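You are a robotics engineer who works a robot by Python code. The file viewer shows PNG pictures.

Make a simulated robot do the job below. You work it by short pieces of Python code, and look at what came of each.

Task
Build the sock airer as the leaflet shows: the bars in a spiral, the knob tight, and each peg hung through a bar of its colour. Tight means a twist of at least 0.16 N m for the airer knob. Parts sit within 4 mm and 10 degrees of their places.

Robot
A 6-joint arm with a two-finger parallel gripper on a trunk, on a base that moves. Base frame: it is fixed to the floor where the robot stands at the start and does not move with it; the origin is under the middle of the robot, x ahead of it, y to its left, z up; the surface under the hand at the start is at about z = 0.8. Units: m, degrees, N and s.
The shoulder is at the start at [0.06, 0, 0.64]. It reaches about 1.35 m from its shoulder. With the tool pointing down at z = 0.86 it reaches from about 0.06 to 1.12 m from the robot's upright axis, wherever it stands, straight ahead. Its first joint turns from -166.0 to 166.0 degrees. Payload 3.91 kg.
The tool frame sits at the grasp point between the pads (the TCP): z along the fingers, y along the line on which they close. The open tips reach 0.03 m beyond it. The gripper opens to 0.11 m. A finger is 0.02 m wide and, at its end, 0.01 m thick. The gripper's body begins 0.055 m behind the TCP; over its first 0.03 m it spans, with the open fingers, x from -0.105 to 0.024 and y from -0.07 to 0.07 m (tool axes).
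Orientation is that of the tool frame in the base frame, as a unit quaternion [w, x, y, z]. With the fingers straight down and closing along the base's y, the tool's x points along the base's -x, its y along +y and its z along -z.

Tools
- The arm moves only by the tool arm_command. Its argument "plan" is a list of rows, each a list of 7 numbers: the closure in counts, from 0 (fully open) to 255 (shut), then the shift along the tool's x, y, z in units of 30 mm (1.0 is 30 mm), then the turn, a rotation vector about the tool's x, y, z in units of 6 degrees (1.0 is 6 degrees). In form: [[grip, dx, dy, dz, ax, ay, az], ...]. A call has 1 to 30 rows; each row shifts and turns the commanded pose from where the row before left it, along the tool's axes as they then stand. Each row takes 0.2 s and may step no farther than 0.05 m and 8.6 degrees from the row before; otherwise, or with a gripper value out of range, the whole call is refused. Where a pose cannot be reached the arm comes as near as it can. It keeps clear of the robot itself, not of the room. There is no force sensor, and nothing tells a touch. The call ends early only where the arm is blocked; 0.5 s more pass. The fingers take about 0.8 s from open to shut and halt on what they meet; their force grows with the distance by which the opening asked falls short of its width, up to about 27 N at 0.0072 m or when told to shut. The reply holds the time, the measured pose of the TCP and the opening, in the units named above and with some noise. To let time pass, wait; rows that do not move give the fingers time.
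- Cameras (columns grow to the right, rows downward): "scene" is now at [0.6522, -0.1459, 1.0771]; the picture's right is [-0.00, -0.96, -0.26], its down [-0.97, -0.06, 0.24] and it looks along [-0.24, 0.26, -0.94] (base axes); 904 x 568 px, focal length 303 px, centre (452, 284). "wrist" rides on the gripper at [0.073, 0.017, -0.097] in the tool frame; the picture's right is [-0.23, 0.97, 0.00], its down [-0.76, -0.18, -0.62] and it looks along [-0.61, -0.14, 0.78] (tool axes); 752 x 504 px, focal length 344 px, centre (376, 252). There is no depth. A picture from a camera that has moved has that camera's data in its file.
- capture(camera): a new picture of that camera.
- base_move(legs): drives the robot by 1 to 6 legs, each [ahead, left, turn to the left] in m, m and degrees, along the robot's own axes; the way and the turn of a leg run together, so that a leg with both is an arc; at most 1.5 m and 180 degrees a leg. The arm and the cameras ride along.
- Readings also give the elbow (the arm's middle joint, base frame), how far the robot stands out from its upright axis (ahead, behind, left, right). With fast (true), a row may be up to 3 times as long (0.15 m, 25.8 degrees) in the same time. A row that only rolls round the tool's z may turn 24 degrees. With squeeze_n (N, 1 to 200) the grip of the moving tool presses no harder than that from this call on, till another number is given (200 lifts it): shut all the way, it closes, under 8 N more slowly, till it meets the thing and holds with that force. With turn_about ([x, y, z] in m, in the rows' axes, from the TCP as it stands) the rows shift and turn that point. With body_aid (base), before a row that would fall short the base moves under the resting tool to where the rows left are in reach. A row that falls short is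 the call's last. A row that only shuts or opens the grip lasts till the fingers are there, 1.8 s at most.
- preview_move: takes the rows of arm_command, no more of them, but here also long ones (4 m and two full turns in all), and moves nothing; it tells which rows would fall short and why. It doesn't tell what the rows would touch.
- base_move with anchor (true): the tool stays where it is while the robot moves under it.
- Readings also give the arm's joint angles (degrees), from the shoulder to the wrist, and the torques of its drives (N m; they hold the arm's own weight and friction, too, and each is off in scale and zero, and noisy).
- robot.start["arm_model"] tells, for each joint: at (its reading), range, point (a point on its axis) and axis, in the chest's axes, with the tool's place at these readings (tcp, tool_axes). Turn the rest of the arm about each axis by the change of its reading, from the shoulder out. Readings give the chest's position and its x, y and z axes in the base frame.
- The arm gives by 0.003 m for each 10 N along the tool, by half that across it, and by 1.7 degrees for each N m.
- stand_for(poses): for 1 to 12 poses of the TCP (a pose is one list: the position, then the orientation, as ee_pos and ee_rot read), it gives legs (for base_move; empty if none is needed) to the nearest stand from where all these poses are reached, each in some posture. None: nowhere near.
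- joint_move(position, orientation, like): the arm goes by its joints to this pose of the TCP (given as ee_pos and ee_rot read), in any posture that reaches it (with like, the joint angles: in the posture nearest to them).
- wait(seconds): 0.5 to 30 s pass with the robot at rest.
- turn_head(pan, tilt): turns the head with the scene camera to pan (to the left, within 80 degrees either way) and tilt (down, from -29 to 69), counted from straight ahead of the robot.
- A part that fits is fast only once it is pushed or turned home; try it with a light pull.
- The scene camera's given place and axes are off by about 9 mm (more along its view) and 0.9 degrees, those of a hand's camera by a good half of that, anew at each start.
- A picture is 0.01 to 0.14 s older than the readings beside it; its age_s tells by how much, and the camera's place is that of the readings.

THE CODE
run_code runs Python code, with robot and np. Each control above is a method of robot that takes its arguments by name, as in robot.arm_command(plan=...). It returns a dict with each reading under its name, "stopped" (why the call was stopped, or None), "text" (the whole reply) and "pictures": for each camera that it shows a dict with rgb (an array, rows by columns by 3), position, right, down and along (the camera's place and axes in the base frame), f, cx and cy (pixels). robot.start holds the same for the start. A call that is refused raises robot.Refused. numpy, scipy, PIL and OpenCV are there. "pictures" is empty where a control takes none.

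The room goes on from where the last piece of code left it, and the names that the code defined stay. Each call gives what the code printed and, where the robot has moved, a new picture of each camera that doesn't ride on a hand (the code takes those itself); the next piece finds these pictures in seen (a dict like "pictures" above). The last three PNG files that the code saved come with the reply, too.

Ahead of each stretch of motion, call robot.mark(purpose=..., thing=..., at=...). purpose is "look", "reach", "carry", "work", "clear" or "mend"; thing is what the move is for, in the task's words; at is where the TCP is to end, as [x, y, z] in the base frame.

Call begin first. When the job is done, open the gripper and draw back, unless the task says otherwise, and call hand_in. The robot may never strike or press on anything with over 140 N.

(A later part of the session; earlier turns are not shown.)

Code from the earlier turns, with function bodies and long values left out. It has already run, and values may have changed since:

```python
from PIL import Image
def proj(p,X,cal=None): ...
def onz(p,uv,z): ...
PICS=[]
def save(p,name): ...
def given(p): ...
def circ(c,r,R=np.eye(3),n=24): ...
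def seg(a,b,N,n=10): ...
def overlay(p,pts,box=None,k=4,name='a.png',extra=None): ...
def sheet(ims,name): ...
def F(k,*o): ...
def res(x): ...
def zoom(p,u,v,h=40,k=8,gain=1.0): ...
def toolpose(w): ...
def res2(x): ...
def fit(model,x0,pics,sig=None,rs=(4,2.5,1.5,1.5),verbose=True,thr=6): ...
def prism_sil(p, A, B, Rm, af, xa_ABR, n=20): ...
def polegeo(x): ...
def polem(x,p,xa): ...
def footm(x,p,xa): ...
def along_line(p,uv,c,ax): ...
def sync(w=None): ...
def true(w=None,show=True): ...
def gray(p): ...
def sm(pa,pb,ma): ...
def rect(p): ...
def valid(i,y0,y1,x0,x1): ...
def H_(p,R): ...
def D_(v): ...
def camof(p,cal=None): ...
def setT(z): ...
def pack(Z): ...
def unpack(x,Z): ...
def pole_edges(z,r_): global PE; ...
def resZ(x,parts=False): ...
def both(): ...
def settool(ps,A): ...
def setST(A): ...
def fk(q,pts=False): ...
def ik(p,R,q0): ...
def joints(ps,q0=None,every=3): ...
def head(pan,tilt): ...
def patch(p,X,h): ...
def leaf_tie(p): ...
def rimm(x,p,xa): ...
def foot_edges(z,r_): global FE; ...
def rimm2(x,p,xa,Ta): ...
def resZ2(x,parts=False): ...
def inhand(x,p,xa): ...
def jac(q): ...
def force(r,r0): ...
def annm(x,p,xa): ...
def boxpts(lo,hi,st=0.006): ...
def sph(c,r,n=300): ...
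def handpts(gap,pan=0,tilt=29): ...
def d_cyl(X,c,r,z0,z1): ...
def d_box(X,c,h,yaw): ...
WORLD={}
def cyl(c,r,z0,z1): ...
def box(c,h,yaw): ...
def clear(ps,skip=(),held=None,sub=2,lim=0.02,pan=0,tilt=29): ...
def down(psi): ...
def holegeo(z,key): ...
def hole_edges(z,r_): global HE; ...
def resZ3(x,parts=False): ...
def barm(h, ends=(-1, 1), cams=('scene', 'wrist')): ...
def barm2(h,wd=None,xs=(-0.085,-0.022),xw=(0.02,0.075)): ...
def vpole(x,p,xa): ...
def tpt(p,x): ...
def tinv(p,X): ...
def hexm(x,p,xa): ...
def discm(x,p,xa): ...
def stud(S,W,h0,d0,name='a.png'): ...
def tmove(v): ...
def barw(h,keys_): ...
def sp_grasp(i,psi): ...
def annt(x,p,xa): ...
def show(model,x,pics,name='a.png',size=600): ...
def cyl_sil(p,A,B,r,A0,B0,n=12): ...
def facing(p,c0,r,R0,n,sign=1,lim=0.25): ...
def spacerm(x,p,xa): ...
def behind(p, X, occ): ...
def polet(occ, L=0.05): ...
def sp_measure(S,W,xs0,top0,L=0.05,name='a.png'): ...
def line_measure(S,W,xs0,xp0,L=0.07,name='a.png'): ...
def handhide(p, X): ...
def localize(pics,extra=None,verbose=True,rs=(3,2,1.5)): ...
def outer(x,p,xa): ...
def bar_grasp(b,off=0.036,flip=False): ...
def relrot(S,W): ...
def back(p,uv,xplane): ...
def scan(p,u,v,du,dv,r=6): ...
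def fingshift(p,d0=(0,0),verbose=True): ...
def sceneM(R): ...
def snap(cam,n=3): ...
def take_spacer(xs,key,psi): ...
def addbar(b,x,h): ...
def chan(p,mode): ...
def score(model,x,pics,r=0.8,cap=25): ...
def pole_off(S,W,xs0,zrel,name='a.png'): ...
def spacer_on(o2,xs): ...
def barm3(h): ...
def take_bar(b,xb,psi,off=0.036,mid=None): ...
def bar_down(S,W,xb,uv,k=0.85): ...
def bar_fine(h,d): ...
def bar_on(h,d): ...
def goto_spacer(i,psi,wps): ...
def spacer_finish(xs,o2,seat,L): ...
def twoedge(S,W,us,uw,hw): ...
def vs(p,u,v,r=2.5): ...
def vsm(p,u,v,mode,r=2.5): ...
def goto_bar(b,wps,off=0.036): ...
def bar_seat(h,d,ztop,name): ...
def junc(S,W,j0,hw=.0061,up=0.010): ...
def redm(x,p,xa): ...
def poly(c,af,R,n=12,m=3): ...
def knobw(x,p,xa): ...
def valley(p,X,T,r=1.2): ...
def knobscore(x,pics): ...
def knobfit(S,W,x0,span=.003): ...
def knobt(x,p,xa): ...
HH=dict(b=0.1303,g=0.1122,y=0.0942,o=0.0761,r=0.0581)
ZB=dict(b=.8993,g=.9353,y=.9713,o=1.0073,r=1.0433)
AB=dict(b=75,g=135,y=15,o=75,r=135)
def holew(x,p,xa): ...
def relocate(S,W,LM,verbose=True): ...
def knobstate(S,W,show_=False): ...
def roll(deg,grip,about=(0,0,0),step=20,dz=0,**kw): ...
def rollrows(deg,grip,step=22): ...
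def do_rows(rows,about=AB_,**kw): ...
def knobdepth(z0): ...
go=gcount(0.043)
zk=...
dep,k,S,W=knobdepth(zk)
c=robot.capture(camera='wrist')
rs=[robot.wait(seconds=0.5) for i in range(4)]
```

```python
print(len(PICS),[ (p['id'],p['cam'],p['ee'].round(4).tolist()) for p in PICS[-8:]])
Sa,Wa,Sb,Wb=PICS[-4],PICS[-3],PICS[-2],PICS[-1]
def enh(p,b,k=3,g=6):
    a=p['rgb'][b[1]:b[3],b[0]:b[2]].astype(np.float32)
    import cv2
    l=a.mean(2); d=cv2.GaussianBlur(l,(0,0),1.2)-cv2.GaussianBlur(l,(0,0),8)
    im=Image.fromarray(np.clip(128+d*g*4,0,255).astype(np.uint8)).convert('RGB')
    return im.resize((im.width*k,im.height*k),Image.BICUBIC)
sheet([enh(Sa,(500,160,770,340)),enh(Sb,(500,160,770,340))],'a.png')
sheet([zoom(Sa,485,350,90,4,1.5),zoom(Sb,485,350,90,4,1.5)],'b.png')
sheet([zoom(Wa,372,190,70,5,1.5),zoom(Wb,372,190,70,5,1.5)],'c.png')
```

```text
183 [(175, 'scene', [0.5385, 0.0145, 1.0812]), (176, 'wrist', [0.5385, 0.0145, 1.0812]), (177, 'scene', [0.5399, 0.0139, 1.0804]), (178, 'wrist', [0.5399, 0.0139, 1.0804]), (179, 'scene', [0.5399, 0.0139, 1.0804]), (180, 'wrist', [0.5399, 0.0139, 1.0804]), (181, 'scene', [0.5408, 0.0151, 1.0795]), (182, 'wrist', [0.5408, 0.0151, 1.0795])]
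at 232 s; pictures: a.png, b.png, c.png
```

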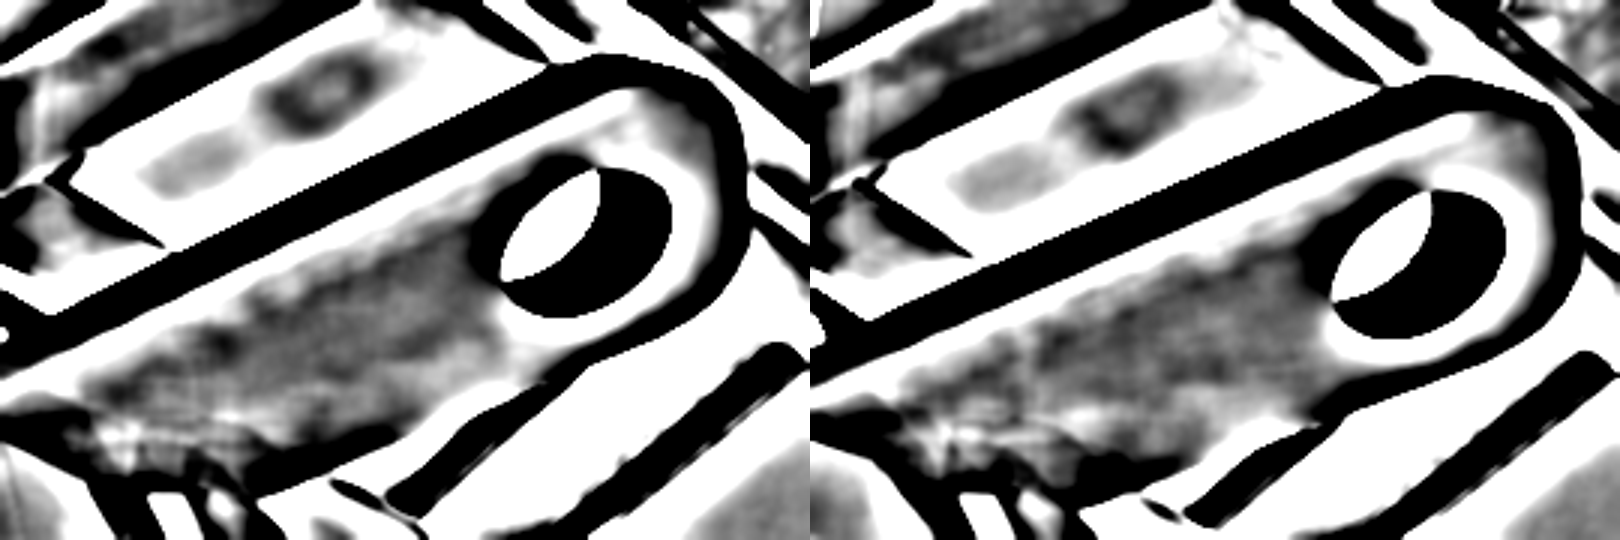

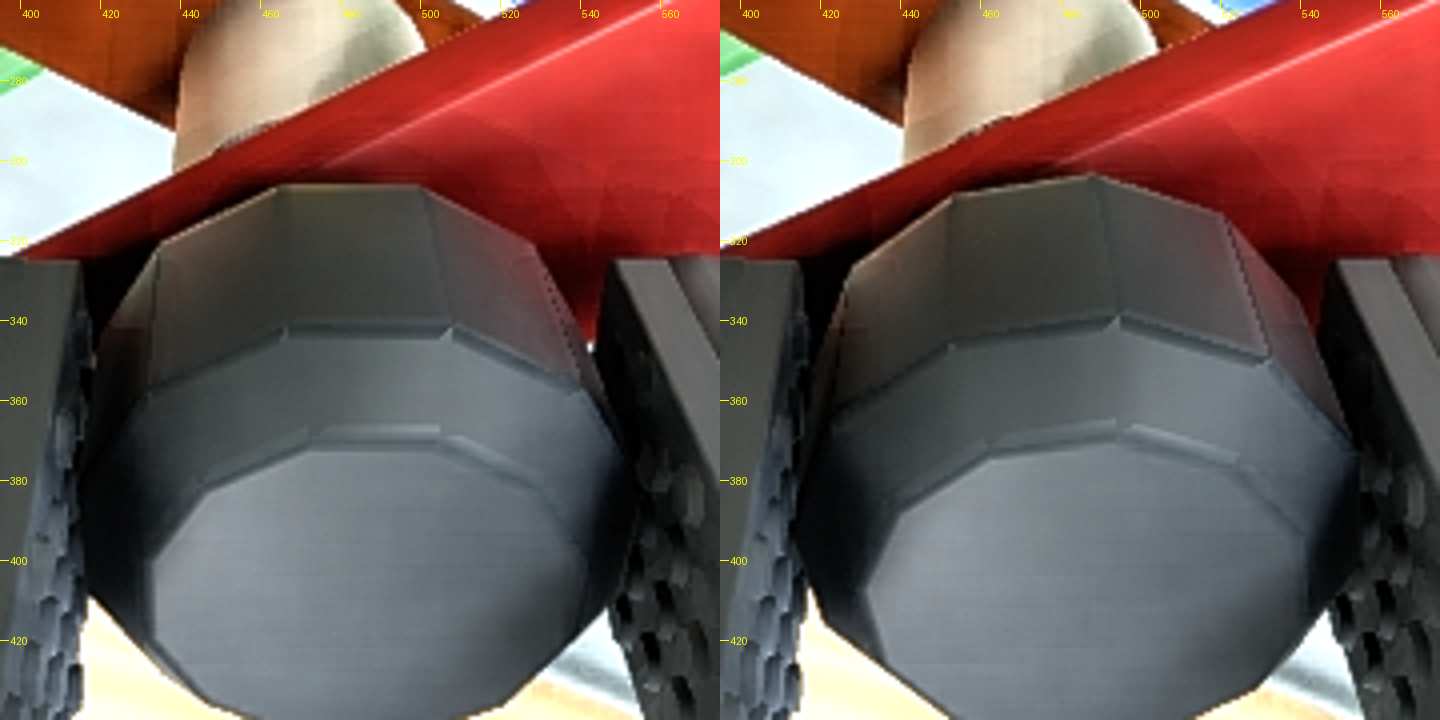

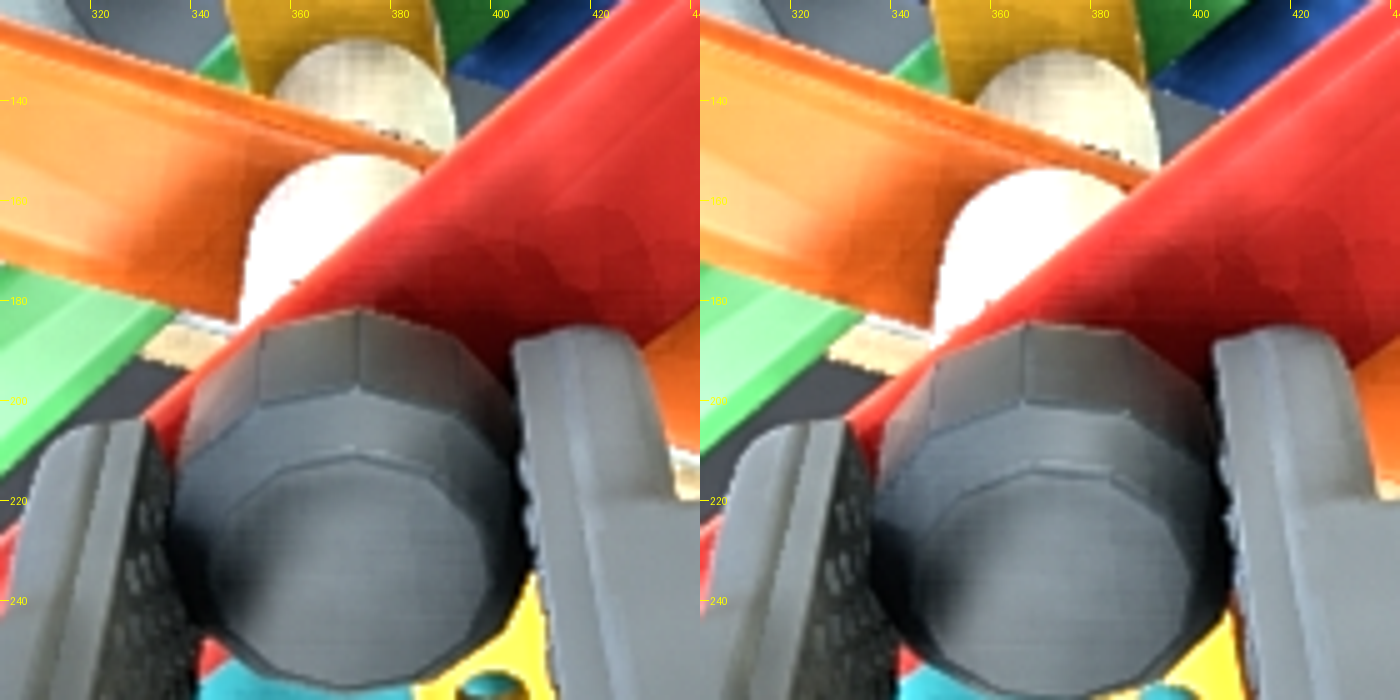

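```python
P0=np.array([0.46,-0.235,0.85])
cand=[]
for p in PICS:
    try:
        uv=proj(p,P0); C,Rc=camof(p,None); d=(P0-C)@Rc[:,2]
    except Exception as e: continue
    H,W_=p['rgb'].shape[:2]
    if d>0 and 40<uv[0]<W_-40 and 40<uv[1]<H-40: cand.append((p['id'],p['cam'],round(p['f']/d/1000,2),round(float(np.degrees(np.arccos((C-P0)[2]/np.linalg.norm(C-P0))))),C.round(2).tolist()))
cand.sort(key=lambda c:-c[2])
for c in cand[:30]: print(c)
```

```text
(112, 'wrist', np.float64(2.39), 52, [0.61, -0.22, 0.96])
(151, 'scene', np.float64(1.52), 44, [0.61, -0.04, 1.1])
(42, 'wrist', np.float64(1.48), 63, [0.73, -0.16, 0.99])
(65, 'scene', np.float64(1.48), 44, [0.61, -0.04, 1.1])
(149, 'scene', np.float64(1.48), 43, [0.61, -0.04, 1.11])
(147, 'scene', np.float64(1.47), 43, [0.61, -0.04, 1.11])
(143, 'scene', np.float64(1.46), 43, [0.61, -0.04, 1.11])
(145, 'scene', np.float64(1.46), 43, [0.61, -0.04, 1.11])
(63, 'scene', np.float64(1.45), 43, [0.61, -0.04, 1.11])
(141, 'scene', np.float64(1.45), 43, [0.61, -0.04, 1.11])
(61, 'scene', np.float64(1.44), 43, [0.61, -0.04, 1.11])
(59, 'scene', np.float64(1.38), 42, [0.61, -0.04, 1.12])
(83, 'scene', np.float64(1.38), 38, [0.45, -0.02, 1.12])
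(139, 'scene', np.float64(1.36), 41, [0.61, -0.04, 1.12])
(44, 'wrist', np.float64(1.24), 69, [0.74, -0.07, 0.98])
(94, 'wrist', np.float64(1.22), 47, [0.59, 0.01, 1.1])
(0, 'scene', np.float64(1.2), 38, [0.62, -0.14, 1.09])
(165, 'scene', np.float64(1.17), 44, [0.48, 0.02, 1.12])
(167, 'scene', np.float64(1.17), 44, [0.48, 0.02, 1.12])
(161, 'scene', np.float64(1.16), 44, [0.49, 0.02, 1.12])
(163, 'scene', np.float64(1.16), 44, [0.48, 0.02, 1.12])
(159, 'scene', np.float64(1.14), 43, [0.49, 0.02, 1.12])
(70, 'wrist', np.float64(1.09), 53, [0.52, 0.06, 1.08])
(68, 'wrist', np.float64(1.08), 52, [0.52, 0.06, 1.08])
(15, 'scene', np.float64(1.06), 64, [0.55, 0.08, 1.01])
(17, 'scene', np.float64(1.06), 64, [0.55, 0.08, 1.01])
(19, 'scene', np.float64(1.06), 64, [0.55, 0.08, 1.01])
(9, 'scene', np.float64(1.02), 58, [0.55, 0.08, 1.06])
(157, 'scene', np.float64(1.02), 40, [0.48, 0.02, 1.16])
(13, 'scene', np.float64(1.01), 60, [0.55, 0.08, 1.04])
at 232 s; pictures: none, as the robot has not moved
```

```python
for i,n in zip((112,42,151),'abc'):
    p=PICS[i]; uv=proj(p,P0); print(uv)
    h=170 if i==112 else 130
    zoom(p,uv[0],uv[1],h,4 if i==112 else 5,1.2).save(n+'.png')
```

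```text
[ 87.9115 240.0457]
[ 78.7532 346.09  ]
[820.2613  56.1685]
at 232 s; pictures: a.png, b.png, c.png
```

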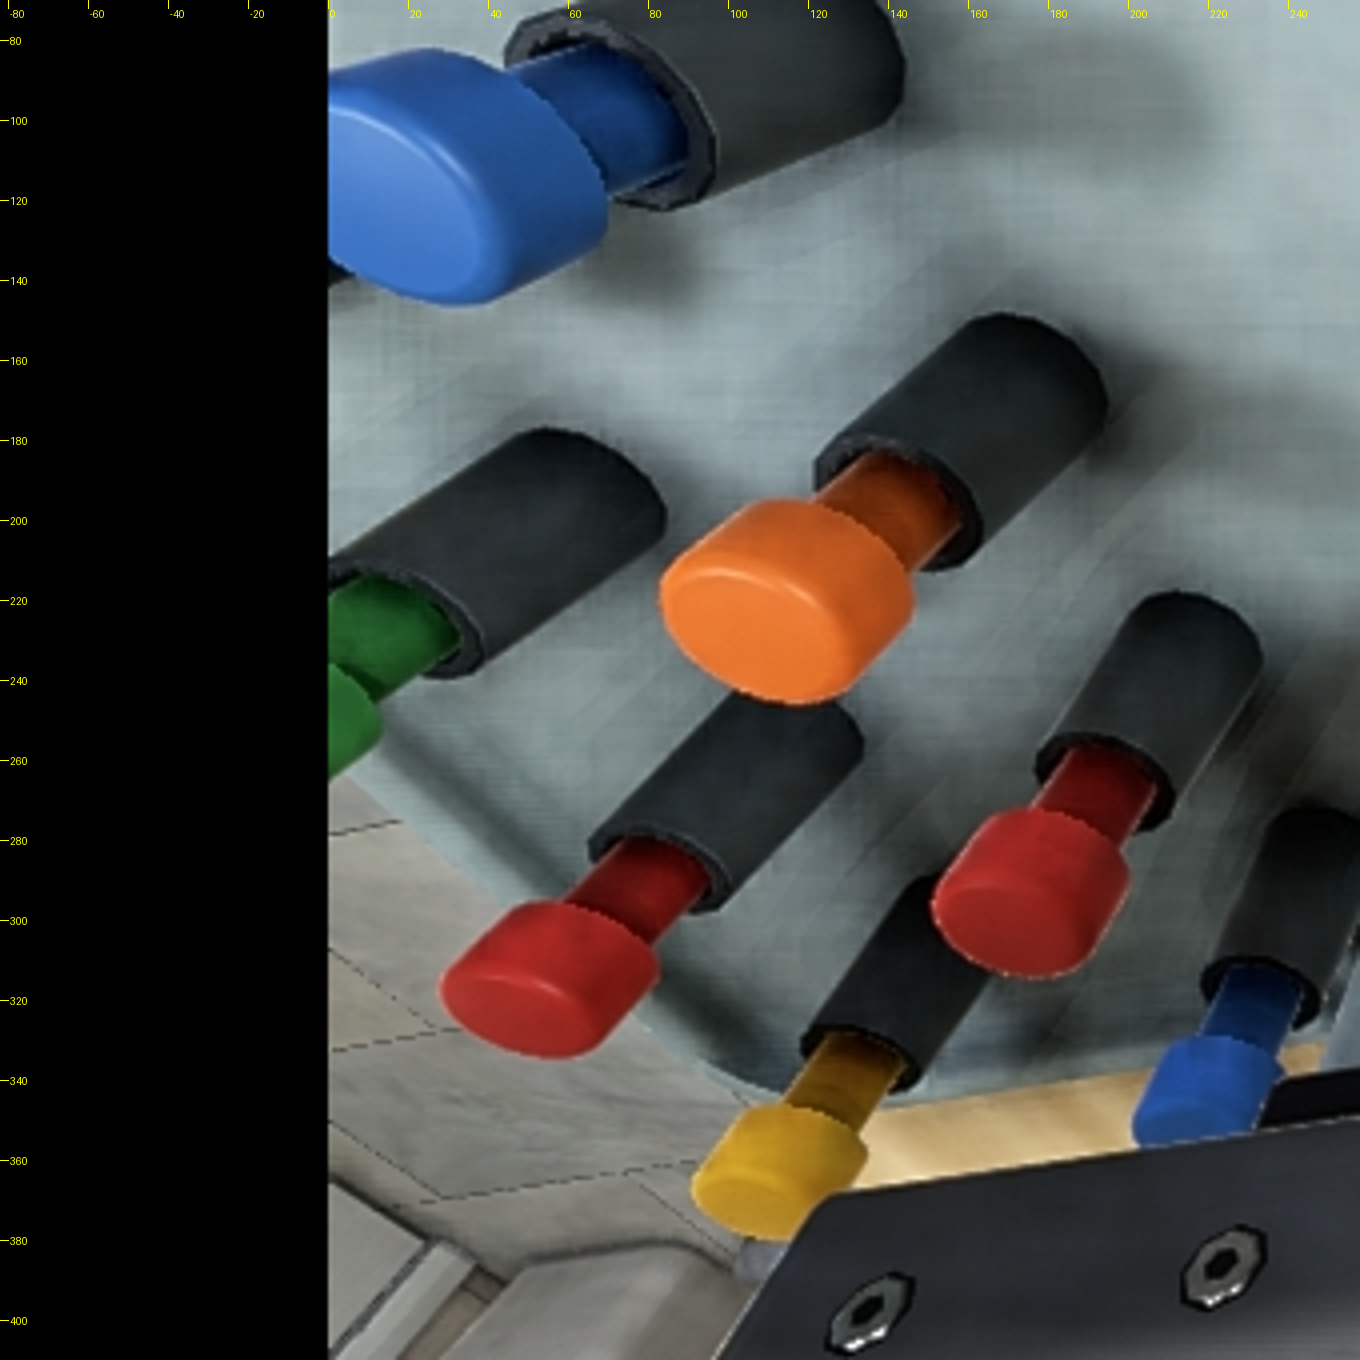

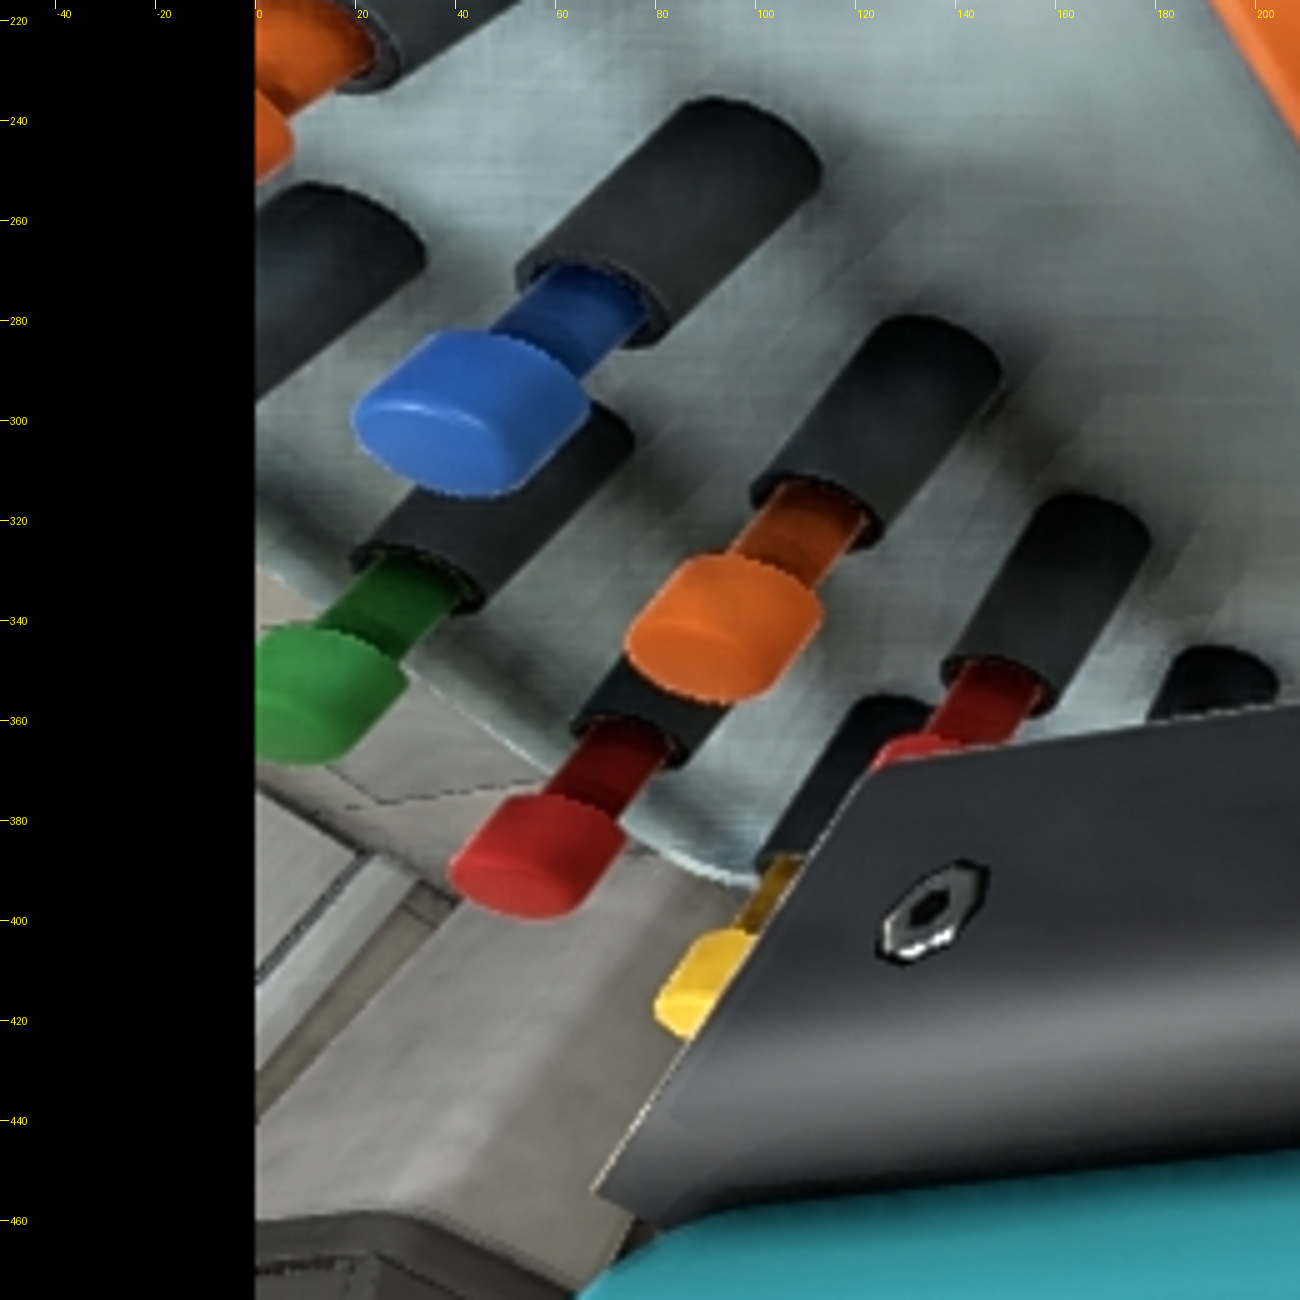

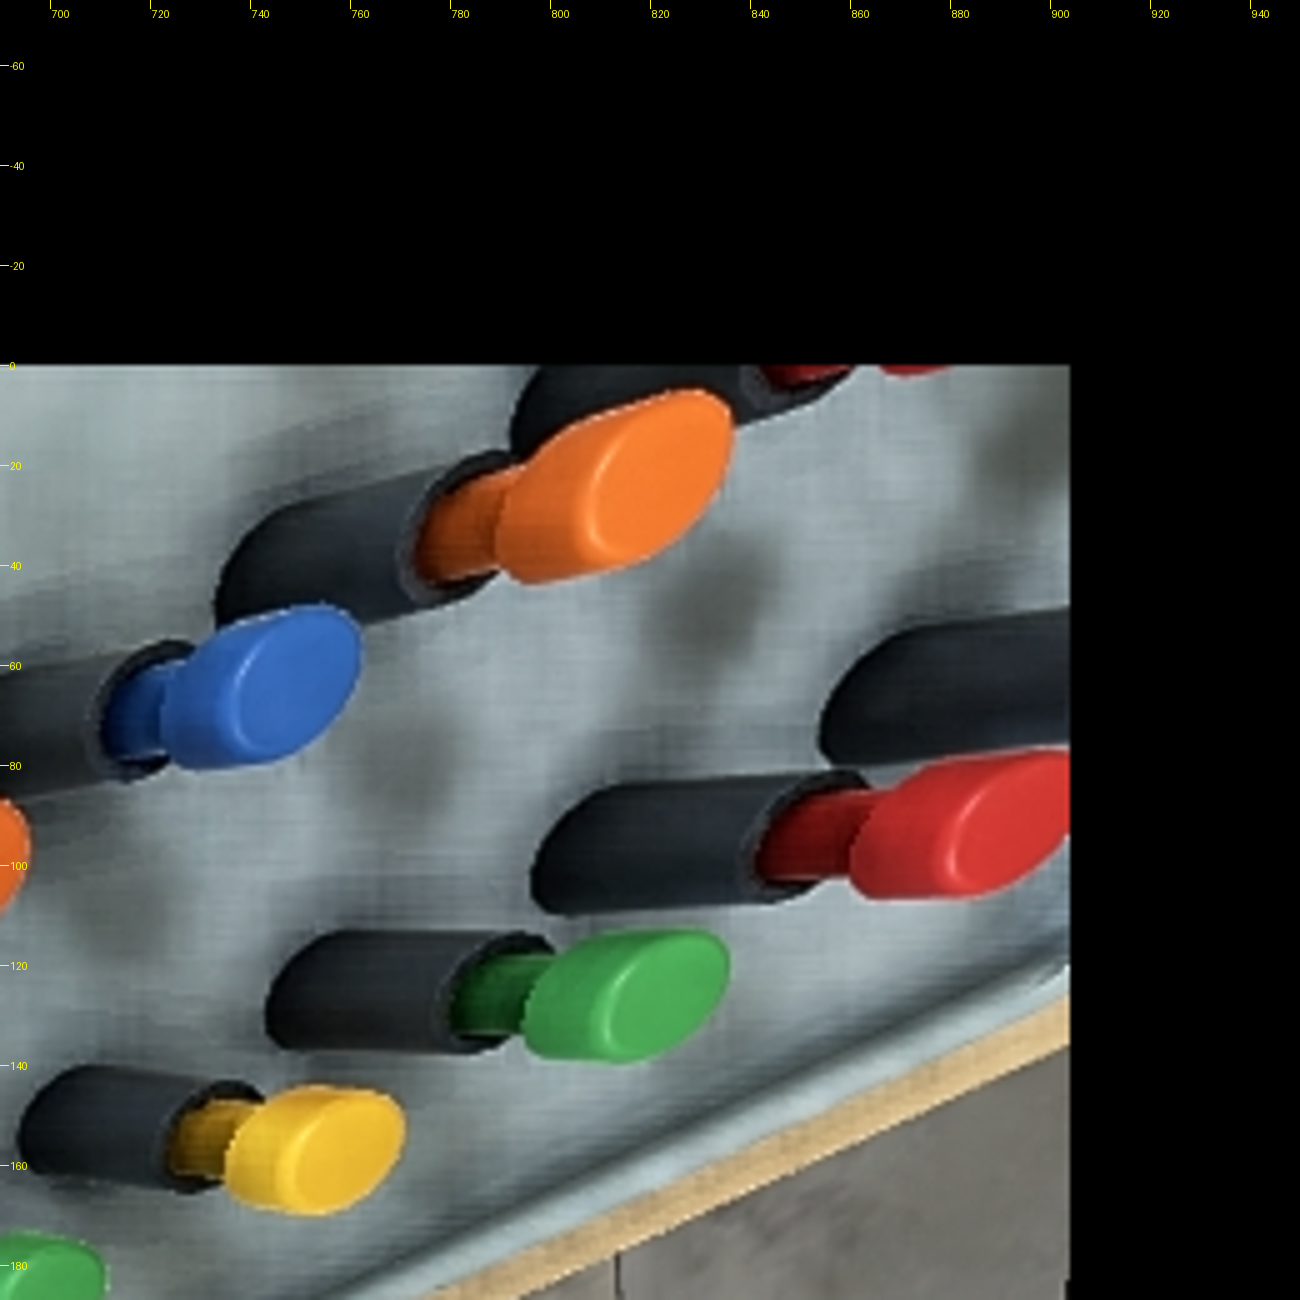

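```python
Wb=PICS[182]
for uv in [(547,147),(583,160),(614,171),(647,183),(679,193),(512,200),(544,212),(574,221),(603,230),(632,240)]:
    print(onz(Wb,np.array(uv,float),0.862).round(4))
```

```text
[ 0.5075 -0.152   0.862 ]
[ 0.4964 -0.1919  0.862 ]
[ 0.4866 -0.2278  0.862 ]
[ 0.4754 -0.2679  0.862 ]
[ 0.4658 -0.3074  0.862 ]
[ 0.4489 -0.1355  0.862 ]
[ 0.4359 -0.1747  0.862 ]
[ 0.4262 -0.212   0.862 ]
[ 0.4159 -0.2496  0.862 ]
[ 0.4039 -0.2894  0.862 ]
at 232 s; pictures: none, as the robot has not moved
```

```python
PG={'o1':(0.5075,-0.152),'b2':(0.4964,-0.1919),'o3':(0.4866,-0.2278),'r4':(0.4754,-0.2679),'b5':(0.4658,-0.3074),'g1':(0.4469,-0.1355),'y2':(0.4359,-0.1747),'g3':(0.4262,-0.212),'r4n':(0.4159,-0.2496),'y5':(0.4039,-0.2894)}
def headedges(p,c,rh,hh,c0,R=np.eye(3),R0=np.eye(3),rs=.005,hide=True):
    # c: centre of the top face, R[:,2]: axis pointing from stem to head
    out=[]; ax=R[:,2]; ax0=R0[:,2]
    k=facing(p,c0,rh,R0,32,-1,0.3); X,T,N=circ(c-ax*.0003,rh-.0003,R,32); X0=circ(c0,rh,R0,32)[0]
    if hide: k&=~handhide(p,X0)
    if k.sum()>2: out.append((X[k],T[k],N[k],-1,'sat'))
    for (X,T,N),(X0,_,_) in zip(cyl_sil(p,c-ax*.002,c-ax*(hh-.002),rh,c0,c0-ax0*hh,5),cyl_sil(p,c0-ax0*.002,c0-ax0*.008,.008,c0,c0-ax0*hh,5)):
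        if not(hide and handhide(p,X0).any()): out.append((X,T,N,-1,'sat'))
    k=facing(p,c0,rh,R0,32,1,0.15)&~facing(p,c0,rh,R0,32,1,0.75); X,T,N=circ(c-ax*(hh-.0003),rh-.0003,R,32); X0=circ(c0-ax0*.01,rh,R0,32)[0]
    if hide: k&=~handhide(p,X0)
    if k.sum()>1: out.append((X[k],T[k],N[k],-1,'sat'))
    return out
def headw(x,p,xa): return headedges(p,x[:3],x[3],x[4],xa[:3])
VI=[PICS[i] for i in (112,42,151,83,0,182,44,94,165)]
ims=[]
for p in VI[:3]+VI[3:6]:
    pts=[e[0] for k,v in PG.items() for e in headw(np.r_[v,.862,.008,.01],p,np.r_[v,.862,.008,.01])]
    uv=np.concatenate([proj(p,X) for X in pts]); H,W_=p['rgb'].shape[:2]; uv=uv[(uv[:,0]>0)&(uv[:,0]<W_)&(uv[:,1]>0)&(uv[:,1]<H)]
    lo=uv.min(0)-18; hi=uv.max(0)+18; b=(int(max(lo[0],0)),int(max(lo[1],0)),int(min(hi[0],W_)),int(min(hi[1],H)))
    ims.append(overlay(p,pts,box=b,k=650/max(b[2]-b[0],b[3]-b[1]),name=None))
sheet(ims[:3],'a.png'); sheet(ims[3:],'b.png')
```

```text
Traceback (most recent call last):
  File "code121", line 18, in <module>
    pts=[e[0] for k,v in PG.items() for e in headw(np.r_[v,.862,.008,.01],p,np.r_[v,.862,.008,.01])]
                                             ~~~~~^^^^^^^^^^^^^^^^^^^^^^^^^^^^^^^^^^^^^^^^^^^^^^^^^
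  File "code121", line 14, in headw
    def headw(x,p,xa): return headedges(p,x[:3],x[3],x[4],xa[:3])
                              ~~~~~~~~~^^^^^^^^^^^^^^^^^^^^^^^^^^
  File "code121", line 6, in headedges
    if hide: k&=~handhide(p,X0)
                 ~~~~~~~~^^^^^^
  File "code56", line 12, in handhide
    A=p['tool']; Y=(X-A[:3,3])@A[:3,:3]; C=p['M'][:3,3]; b=np.zeros(len(X),bool); gp=p['gap']
                                                                                     ~^^^^^^^
KeyError: 'gap'
at 232 s; pictures: none, as the robot has not moved
```

```python
for p in PICS:
    if 'gap' not in p: p['gap']=0.06
def multi(ps,ptsf,name,size=650):
    ims=[]
    for p in ps:
        pts=ptsf(p)
        if not pts: continue
        uv=np.concatenate([proj(p,X) for X in pts]); H,W_=p['rgb'].shape[:2]; uv=uv[(uv[:,0]>0)&(uv[:,0]<W_)&(uv[:,1]>0)&(uv[:,1]<H)]
        if not len(uv): continue
        lo=uv.min(0)-18; hi=uv.max(0)+18; b=(int(max(lo[0],0)),int(max(lo[1],0)),int(min(hi[0],W_)),int(min(hi[1],H)))
        ims.append(overlay(p,pts,box=b,k=size/max(b[2]-b[0],b[3]-b[1]),name=None))
    sheet(ims,name)
f_=lambda p:[e[0] for k,v in PG.items() for e in headw(np.r_[v,.862,.008,.01],p,np.r_[v,.862,.008,.01])]
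multi(VI[:3],f_,'a.png'); multi(VI[3:6],f_,'b.png')
```

```text
at 232 s; pictures: a.png, b.png
```

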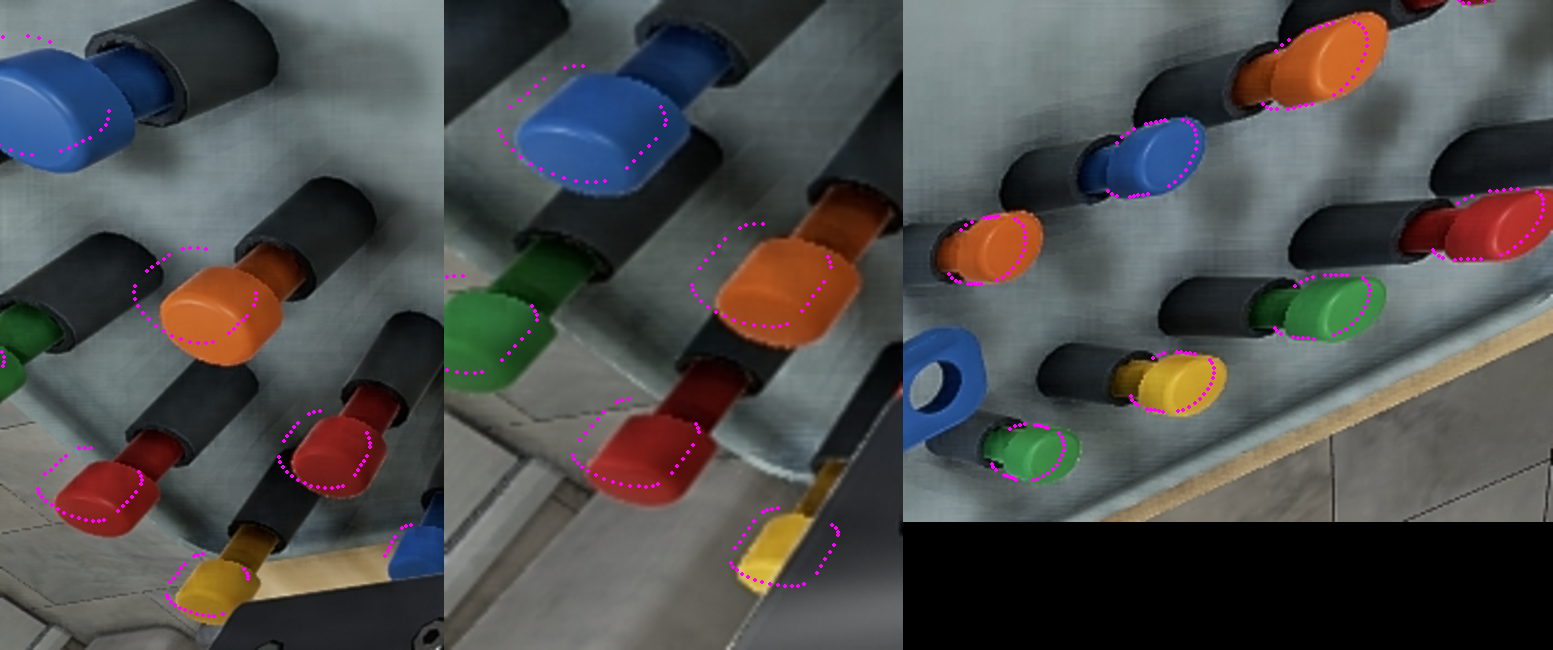

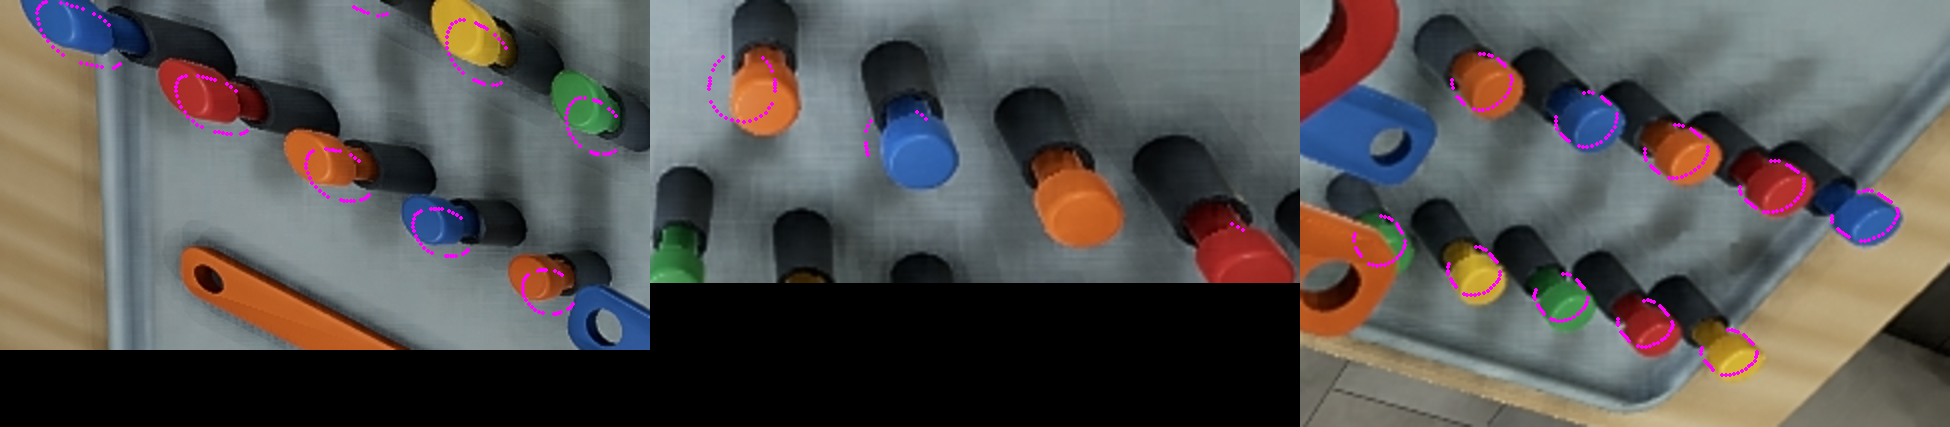

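```python
VI=[PICS[i] for i in (112,42,151,83,182,44,94,165,65)]
PEG={}
for k,v in PG.items():
    best=[]
    for dx in np.arange(-.004,.0041,.002):
        for dy in np.arange(-.009,.0001,.0015):
            x=np.r_[v[0]+dx,v[1]+dy,.862,.008,.01]; best.append((score(headw,x,VI[:5],r=1.5),x))
    x=max(best,key=lambda b:b[0])[1]
    print(k); PEG[k]=fit(headw,x,VI,sig=[.004,.004,.003,.001,.002],rs=(4,3,2,1.5),thr=5)
f_=lambda p:[e[0] for k,v in PEG.items() for e in headw(v,p,v)]
multi(VI[:3],f_,'a.png'); multi(VI[3:6],f_,'b.png')
```

```text
o1
Traceback (most recent call last):
  File "code123", line 9, in <module>
    print(k); PEG[k]=fit(headw,x,VI,sig=[.004,.004,.003,.001,.002],rs=(4,3,2,1.5),thr=5)
                     ~~~^^^^^^^^^^^^^^^^^^^^^^^^^^^^^^^^^^^^^^^^^^^^^^^^^^^^^^^^^^^^^^^^
  File "code16", line 21, in fit
    s=least_squares(f,x,loss='cauchy' if r_<3 else 'soft_l1',x_scale=np.minimum(sig,1)); x=s.x
  File "code16", line 17, in f
    o.append((((proj(p,X)-m)*n).sum(1))[ok])
                ~~~~~~~~~^~
ValueError: operands could not be broadcast together with shapes (6,2) (7,2)
at 232 s; pictures: none, as the robot has not moved
```

```python
def headedges(p,c,rh,hh,c0,R=np.eye(3),R0=np.eye(3),hide=True):
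    out=[]; ax=R[:,2]; ax0=R0[:,2]; r0=.008
    k=facing(p,c0,r0,R0,32,-1,0.3); X,T,N=circ(c-ax*.0003,rh-.0003,R,32); X0=circ(c0,r0,R0,32)[0]
    if hide: k&=~handhide(p,X0)
    if k.sum()>2: out.append((X[k],T[k],N[k],-1,'sat'))
    for (X,T,N),(X0,_,_) in zip(cyl_sil(p,c-ax*.002,c-ax*(hh-.002),rh,c0,c0-ax0*.01,5),cyl_sil(p,c0-ax0*.002,c0-ax0*.008,r0,c0,c0-ax0*.01,5)):
        if not(hide and handhide(p,X0).any()): out.append((X,T,N,-1,'sat'))
    k=facing(p,c0,r0,R0,32,1,0.15)&~facing(p,c0,r0,R0,32,1,0.75); X,T,N=circ(c-ax*(hh-.0003),rh-.0003,R,32); X0=circ(c0-ax0*.01,r0,R0,32)[0]
    if hide: k&=~handhide(p,X0)
    if k.sum()>1: out.append((X[k],T[k],N[k],-1,'sat'))
    return out
PEG={}
for k,v in PG.items():
    best=[]
    for dx in np.arange(-.004,.0041,.002):
        for dy in np.arange(-.009,.0001,.0015):
            x=np.r_[v[0]+dx,v[1]+dy,.862,.008,.01]; best.append((score(headw,x,VI[:5],r=1.5),x))
    x=max(best,key=lambda b:b[0])[1]
    PEG[k]=fit(headw,x,VI,sig=[.004,.004,.003,.001,.002],rs=(4,3,2,1.5),thr=5,verbose=False); print(k,PEG[k].round(4))
f_=lambda p:[e[0] for k,v in PEG.items() for e in headw(v,p,v)]
multi(VI[:3],f_,'a.png'); multi(VI[3:6],f_,'b.png')
```

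```text
o1 [ 0.5035 -0.1568  0.8616  0.0082  0.0122]
b2 [ 0.4934 -0.1953  0.8608  0.0083  0.0114]
o3 [ 0.4828 -0.234   0.861   0.0084  0.0115]
r4 [ 0.4726 -0.2729  0.8605  0.0086  0.0101]
b5 [ 0.4629 -0.311   0.8622  0.0073  0.0142]
g1 [ 0.4422 -0.1388  0.8637  0.0082  0.0115]
y2 [ 0.4321 -0.1772  0.8639  0.0082  0.0116]
g3 [ 0.4216 -0.2166  0.862   0.0082  0.0111]
r4n [ 0.4113 -0.2552  0.8612  0.0083  0.0101]
y5 [ 0.4009 -0.2934  0.8625  0.0079  0.0117]
at 232 s; pictures: a.png, b.png
```

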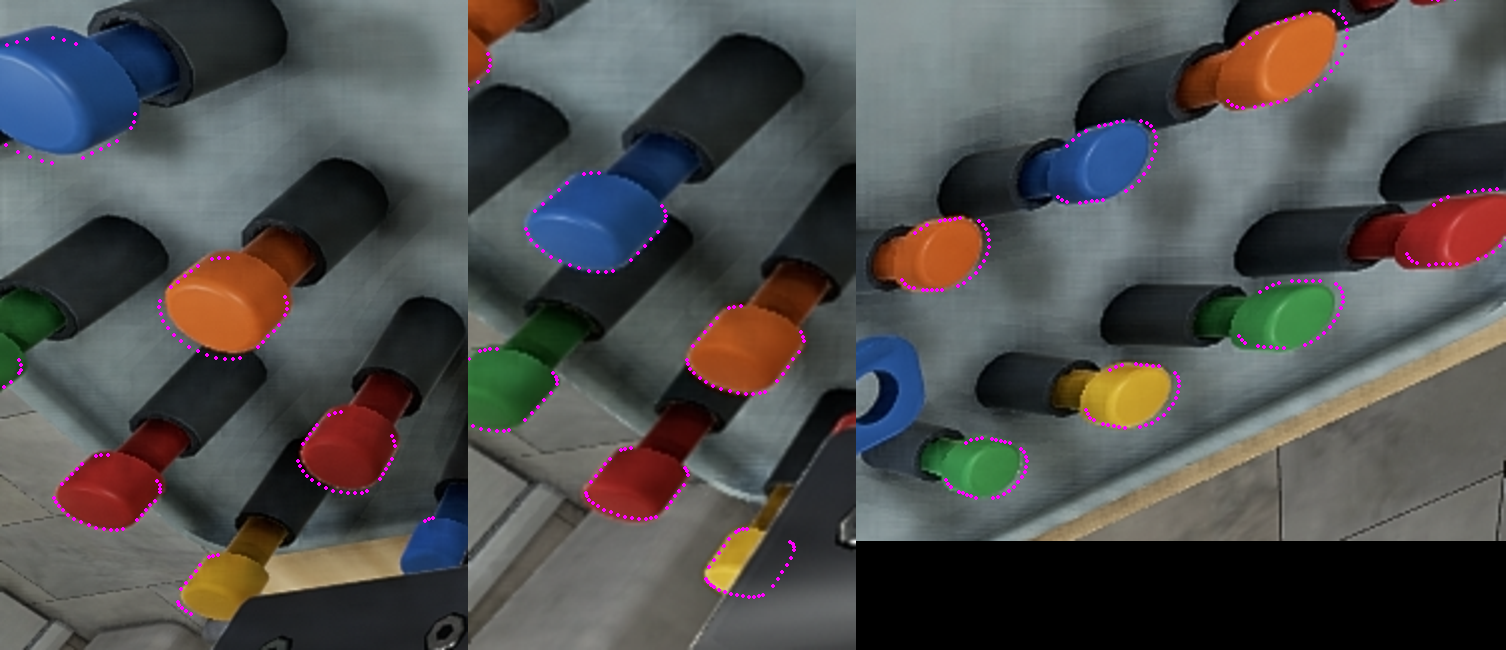

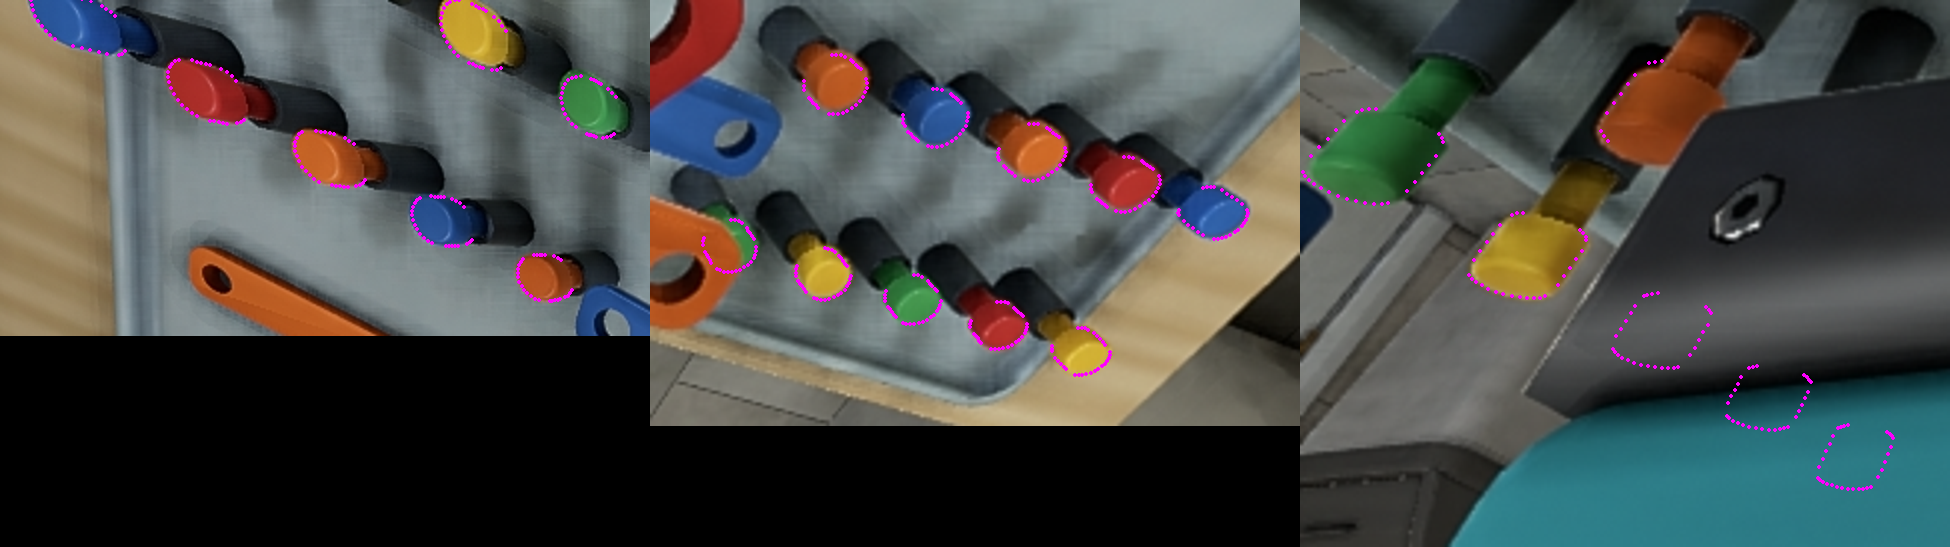

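```python
print(HH,ZB,AB)
u75=np.array([np.cos(np.radians(75)),np.sin(np.radians(75))])
far=['o1','b2','o3','r4','b5']; near=['g1','y2','g3','r4n','y5']
f0=np.mean([PEG[k][:2]+i*.04*u75 for i,k in enumerate(far)],0); n0=np.mean([PEG[k][:2]+i*.04*u75 for i,k in enumerate(near)],0)
PP={}
for i,k in enumerate(far): PP[k]=np.r_[f0-i*.04*u75,.861]
for i,k in enumerate(near): PP[k]=np.r_[n0-i*.04*u75,.861]
print({k:((PEG[k][:2]-PP[k][:2])*1000).round(1).tolist() for k in PP}); print(f0,n0)
AX=np.array([0.5400,0.0145]); YAW=-2.0
def holepos(c,s): a=np.radians(AB[c]+YAW); return np.r_[AX+s*HH[c]*np.array([np.cos(a),np.sin(a)]),ZB[c]]
def rebuild():
    for k in ('pegs','cradle','boss','pole','stack'): WORLD.pop(k,None)
    for c in 'bgyor': WORLD['bar'+c]=box([*AX,ZB[c]-.004],[HH[c]+.012,.012,.004],AB[c]+YAW)
    WORLD['stack']=cyl(AX,.013,.81,1.045); WORLD['knob']=cyl(AX,.0165,1.044,1.068)
rebuild()
for k,v in PP.items(): WORLD['P'+k]=cyl(v,.008,.806,.861); WORLD['S'+k]=cyl(v,.008,.806,.838)
def mind(p,R,gap,skip=(),parts=('fing','body','wcam','head')):
    H=HP(gap); b=(9,None,None)
    for hn in parts:
        X=H[hn]@R.T+p
        for k,f in WORLD.items():
            if k in skip: continue
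            d=f(X).min()
            if d<b[0]: b=(d,hn,k)
    return b
import functools
HP=functools.lru_cache(None)(lambda g:handpts(g))
print(WORLD['barb'](np.array([holepos('b',1)+[0,0,.01]])))
for c in 'bgyor':
    h=holepos(c,1); rad=AB[c]+YAW
    print(c)
    for up in (0.002,0.015,0.027):
        row=[]
        for a in range(0,360,15):
            d=min((mind(h+[0,0,.0315+up+e],down(rad+a),.03,skip=('bar'+c,)+tuple(k for k in WORLD if k[0] in 'PS')) for e in (0,.02,.04,.06)),key=lambda b:b[0])
            row.append('%d:%d'%(a,d[0]*1000))
        print('  up',up,' '.join(row))
```

```text
{'b': 0.1303, 'g': 0.1122, 'y': 0.0942, 'o': 0.0761, 'r': 0.0581} {'b': 0.8993, 'g': 0.9353, 'y': 0.9713, 'o': 1.0073, 'r': 1.0433} {'b': 75, 'g': 135, 'y': 15, 'o': 75, 'r': 135}
{'o1': [-0.3, -0.1], 'b2': [0.0, 0.1], 'o3': [-0.2, 0.0], 'r4': [-0.1, -0.3], 'b5': [0.6, 0.3], 'g1': [-0.1, 0.2], 'y2': [0.1, 0.4], 'g3': [0.0, -0.4], 'r4n': [0.0, -0.4], 'y5': [-0.0, 0.2]}
[ 0.5038 -0.1567] [ 0.4423 -0.139 ]
[0.01]
b
  up 0.002 0:-10 15:-11 30:-3 45:-3 60:-3 75:-3 90:-3 105:-3 120:-3 135:0 150:-3 165:-3 180:-3 195:-3 210:1 225:0 240:-3 255:-3 270:-3 285:-3 300:-3 315:-3 330:-3 345:-11
  up 0.015 0:-9 15:-11 30:-3 45:-2 60:-2 75:-1 90:-1 105:-1 120:-1 135:0 150:-1 165:-3 180:-3 195:-3 210:6 225:0 240:-1 255:-1 270:-1 285:-1 300:-2 315:-3 330:-3 345:-11
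  up 0.027 0:-7 15:-11 30:-3 45:-1 60:5 75:5 90:5 105:5 120:5 135:5 150:0 165:-2 180:-2 195:-3 210:6 225:5 240:5 255:5 270:5 285:5 300:-1 315:-3 330:-3 345:-11
g
  up 0.002 0:-10 15:-10 30:-10 45:-3 60:-3 75:-3 90:-3 105:-3 120:-3 135:0 150:6 165:6 180:-8 195:-10 210:-6 225:0 240:-3 255:-3 270:-3 285:-3 300:-3 315:-3 330:-10 345:-10
  up 0.015 0:-11 15:-11 30:-10 45:-2 60:-2 75:-1 90:-1 105:-1 120:-1 135:0 150:6 165:10 180:-2 195:-6 210:0 225:0 240:-1 255:-1 270:-1 285:-1 300:-2 315:-2 330:-10 345:-11
  up 0.027 0:-6 15:-10 30:-9 45:-1 60:5 75:5 90:5 105:5 120:5 135:5 150:8 165:14 180:5 195:1 210:6 225:5 240:5 255:5 270:5 285:5 300:5 315:-1 330:-9 345:-10
y
  up 0.002 0:-9 15:-9 30:-10 45:-3 60:-2 75:0 90:10 105:16 120:16 135:18 150:18 165:18 180:10 195:9 210:11 225:21 240:16 255:16 270:18 285:16 300:15 315:-1 330:-10 345:-9
  up 0.015 0:-10 15:-11 30:-10 45:0 60:8 75:9 90:20 105:17 120:17 135:27 150:30 165:29 180:23 195:22 210:24 225:27 240:17 255:17 270:20 285:17 300:15 315:0 330:-10 345:-11
  up 0.027 0:-4 15:-4 30:-4 45:2 60:20 75:20 90:25 105:23 120:23 135:31 150:35 165:38 180:35 195:34 210:36 225:31 240:23 255:23 270:25 285:23 300:20 315:2 330:-4 345:-4
o
  up 0.002 0:6 15:6 30:7 45:13 60:20 75:19 90:19 105:22 120:26 135:30 150:37 165:34 180:27 195:22 210:19 225:19 240:20 255:19 270:19 285:22 300:23 315:13 330:7 345:6
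  up 0.015 0:19 15:19 30:19 45:19 60:20 75:19 90:19 105:22 120:26 135:31 150:38 165:34 180:27 195:22 210:19 225:19 240:20 255:19 270:19 285:22 300:26 315:25 330:19 345:19
  up 0.027 0:30 15:25 30:23 45:22 60:24 75:22 90:23 105:24 120:26 135:31 150:38 165:36 180:30 195:25 210:23 225:22 240:24 255:22 270:23 285:24 300:26 315:31 330:31 345:31
r
  up 0.002 0:32 15:28 30:22 45:14 60:8 75:6 90:8 105:6 120:8 135:14 150:22 165:28 180:32 195:28 210:22 225:14 240:8 255:6 270:8 285:6 300:8 315:14 330:22 345:28
  up 0.015 0:33 15:29 30:23 45:18 60:14 75:13 90:14 105:13 120:14 135:18 150:23 165:29 180:33 195:29 210:23 225:18 240:14 255:13 270:14 285:13 300:14 315:18 330:23 345:29
  up 0.027 0:34 15:29 30:24 45:18 60:14 75:14 90:16 105:14 120:14 135:18 150:24 165:29 180:34 195:29 210:24 225:18 240:14 255:14 270:16 285:14 300:14 315:18 330:24 345:29
at 232 s; pictures: none, as the robot has not moved
```

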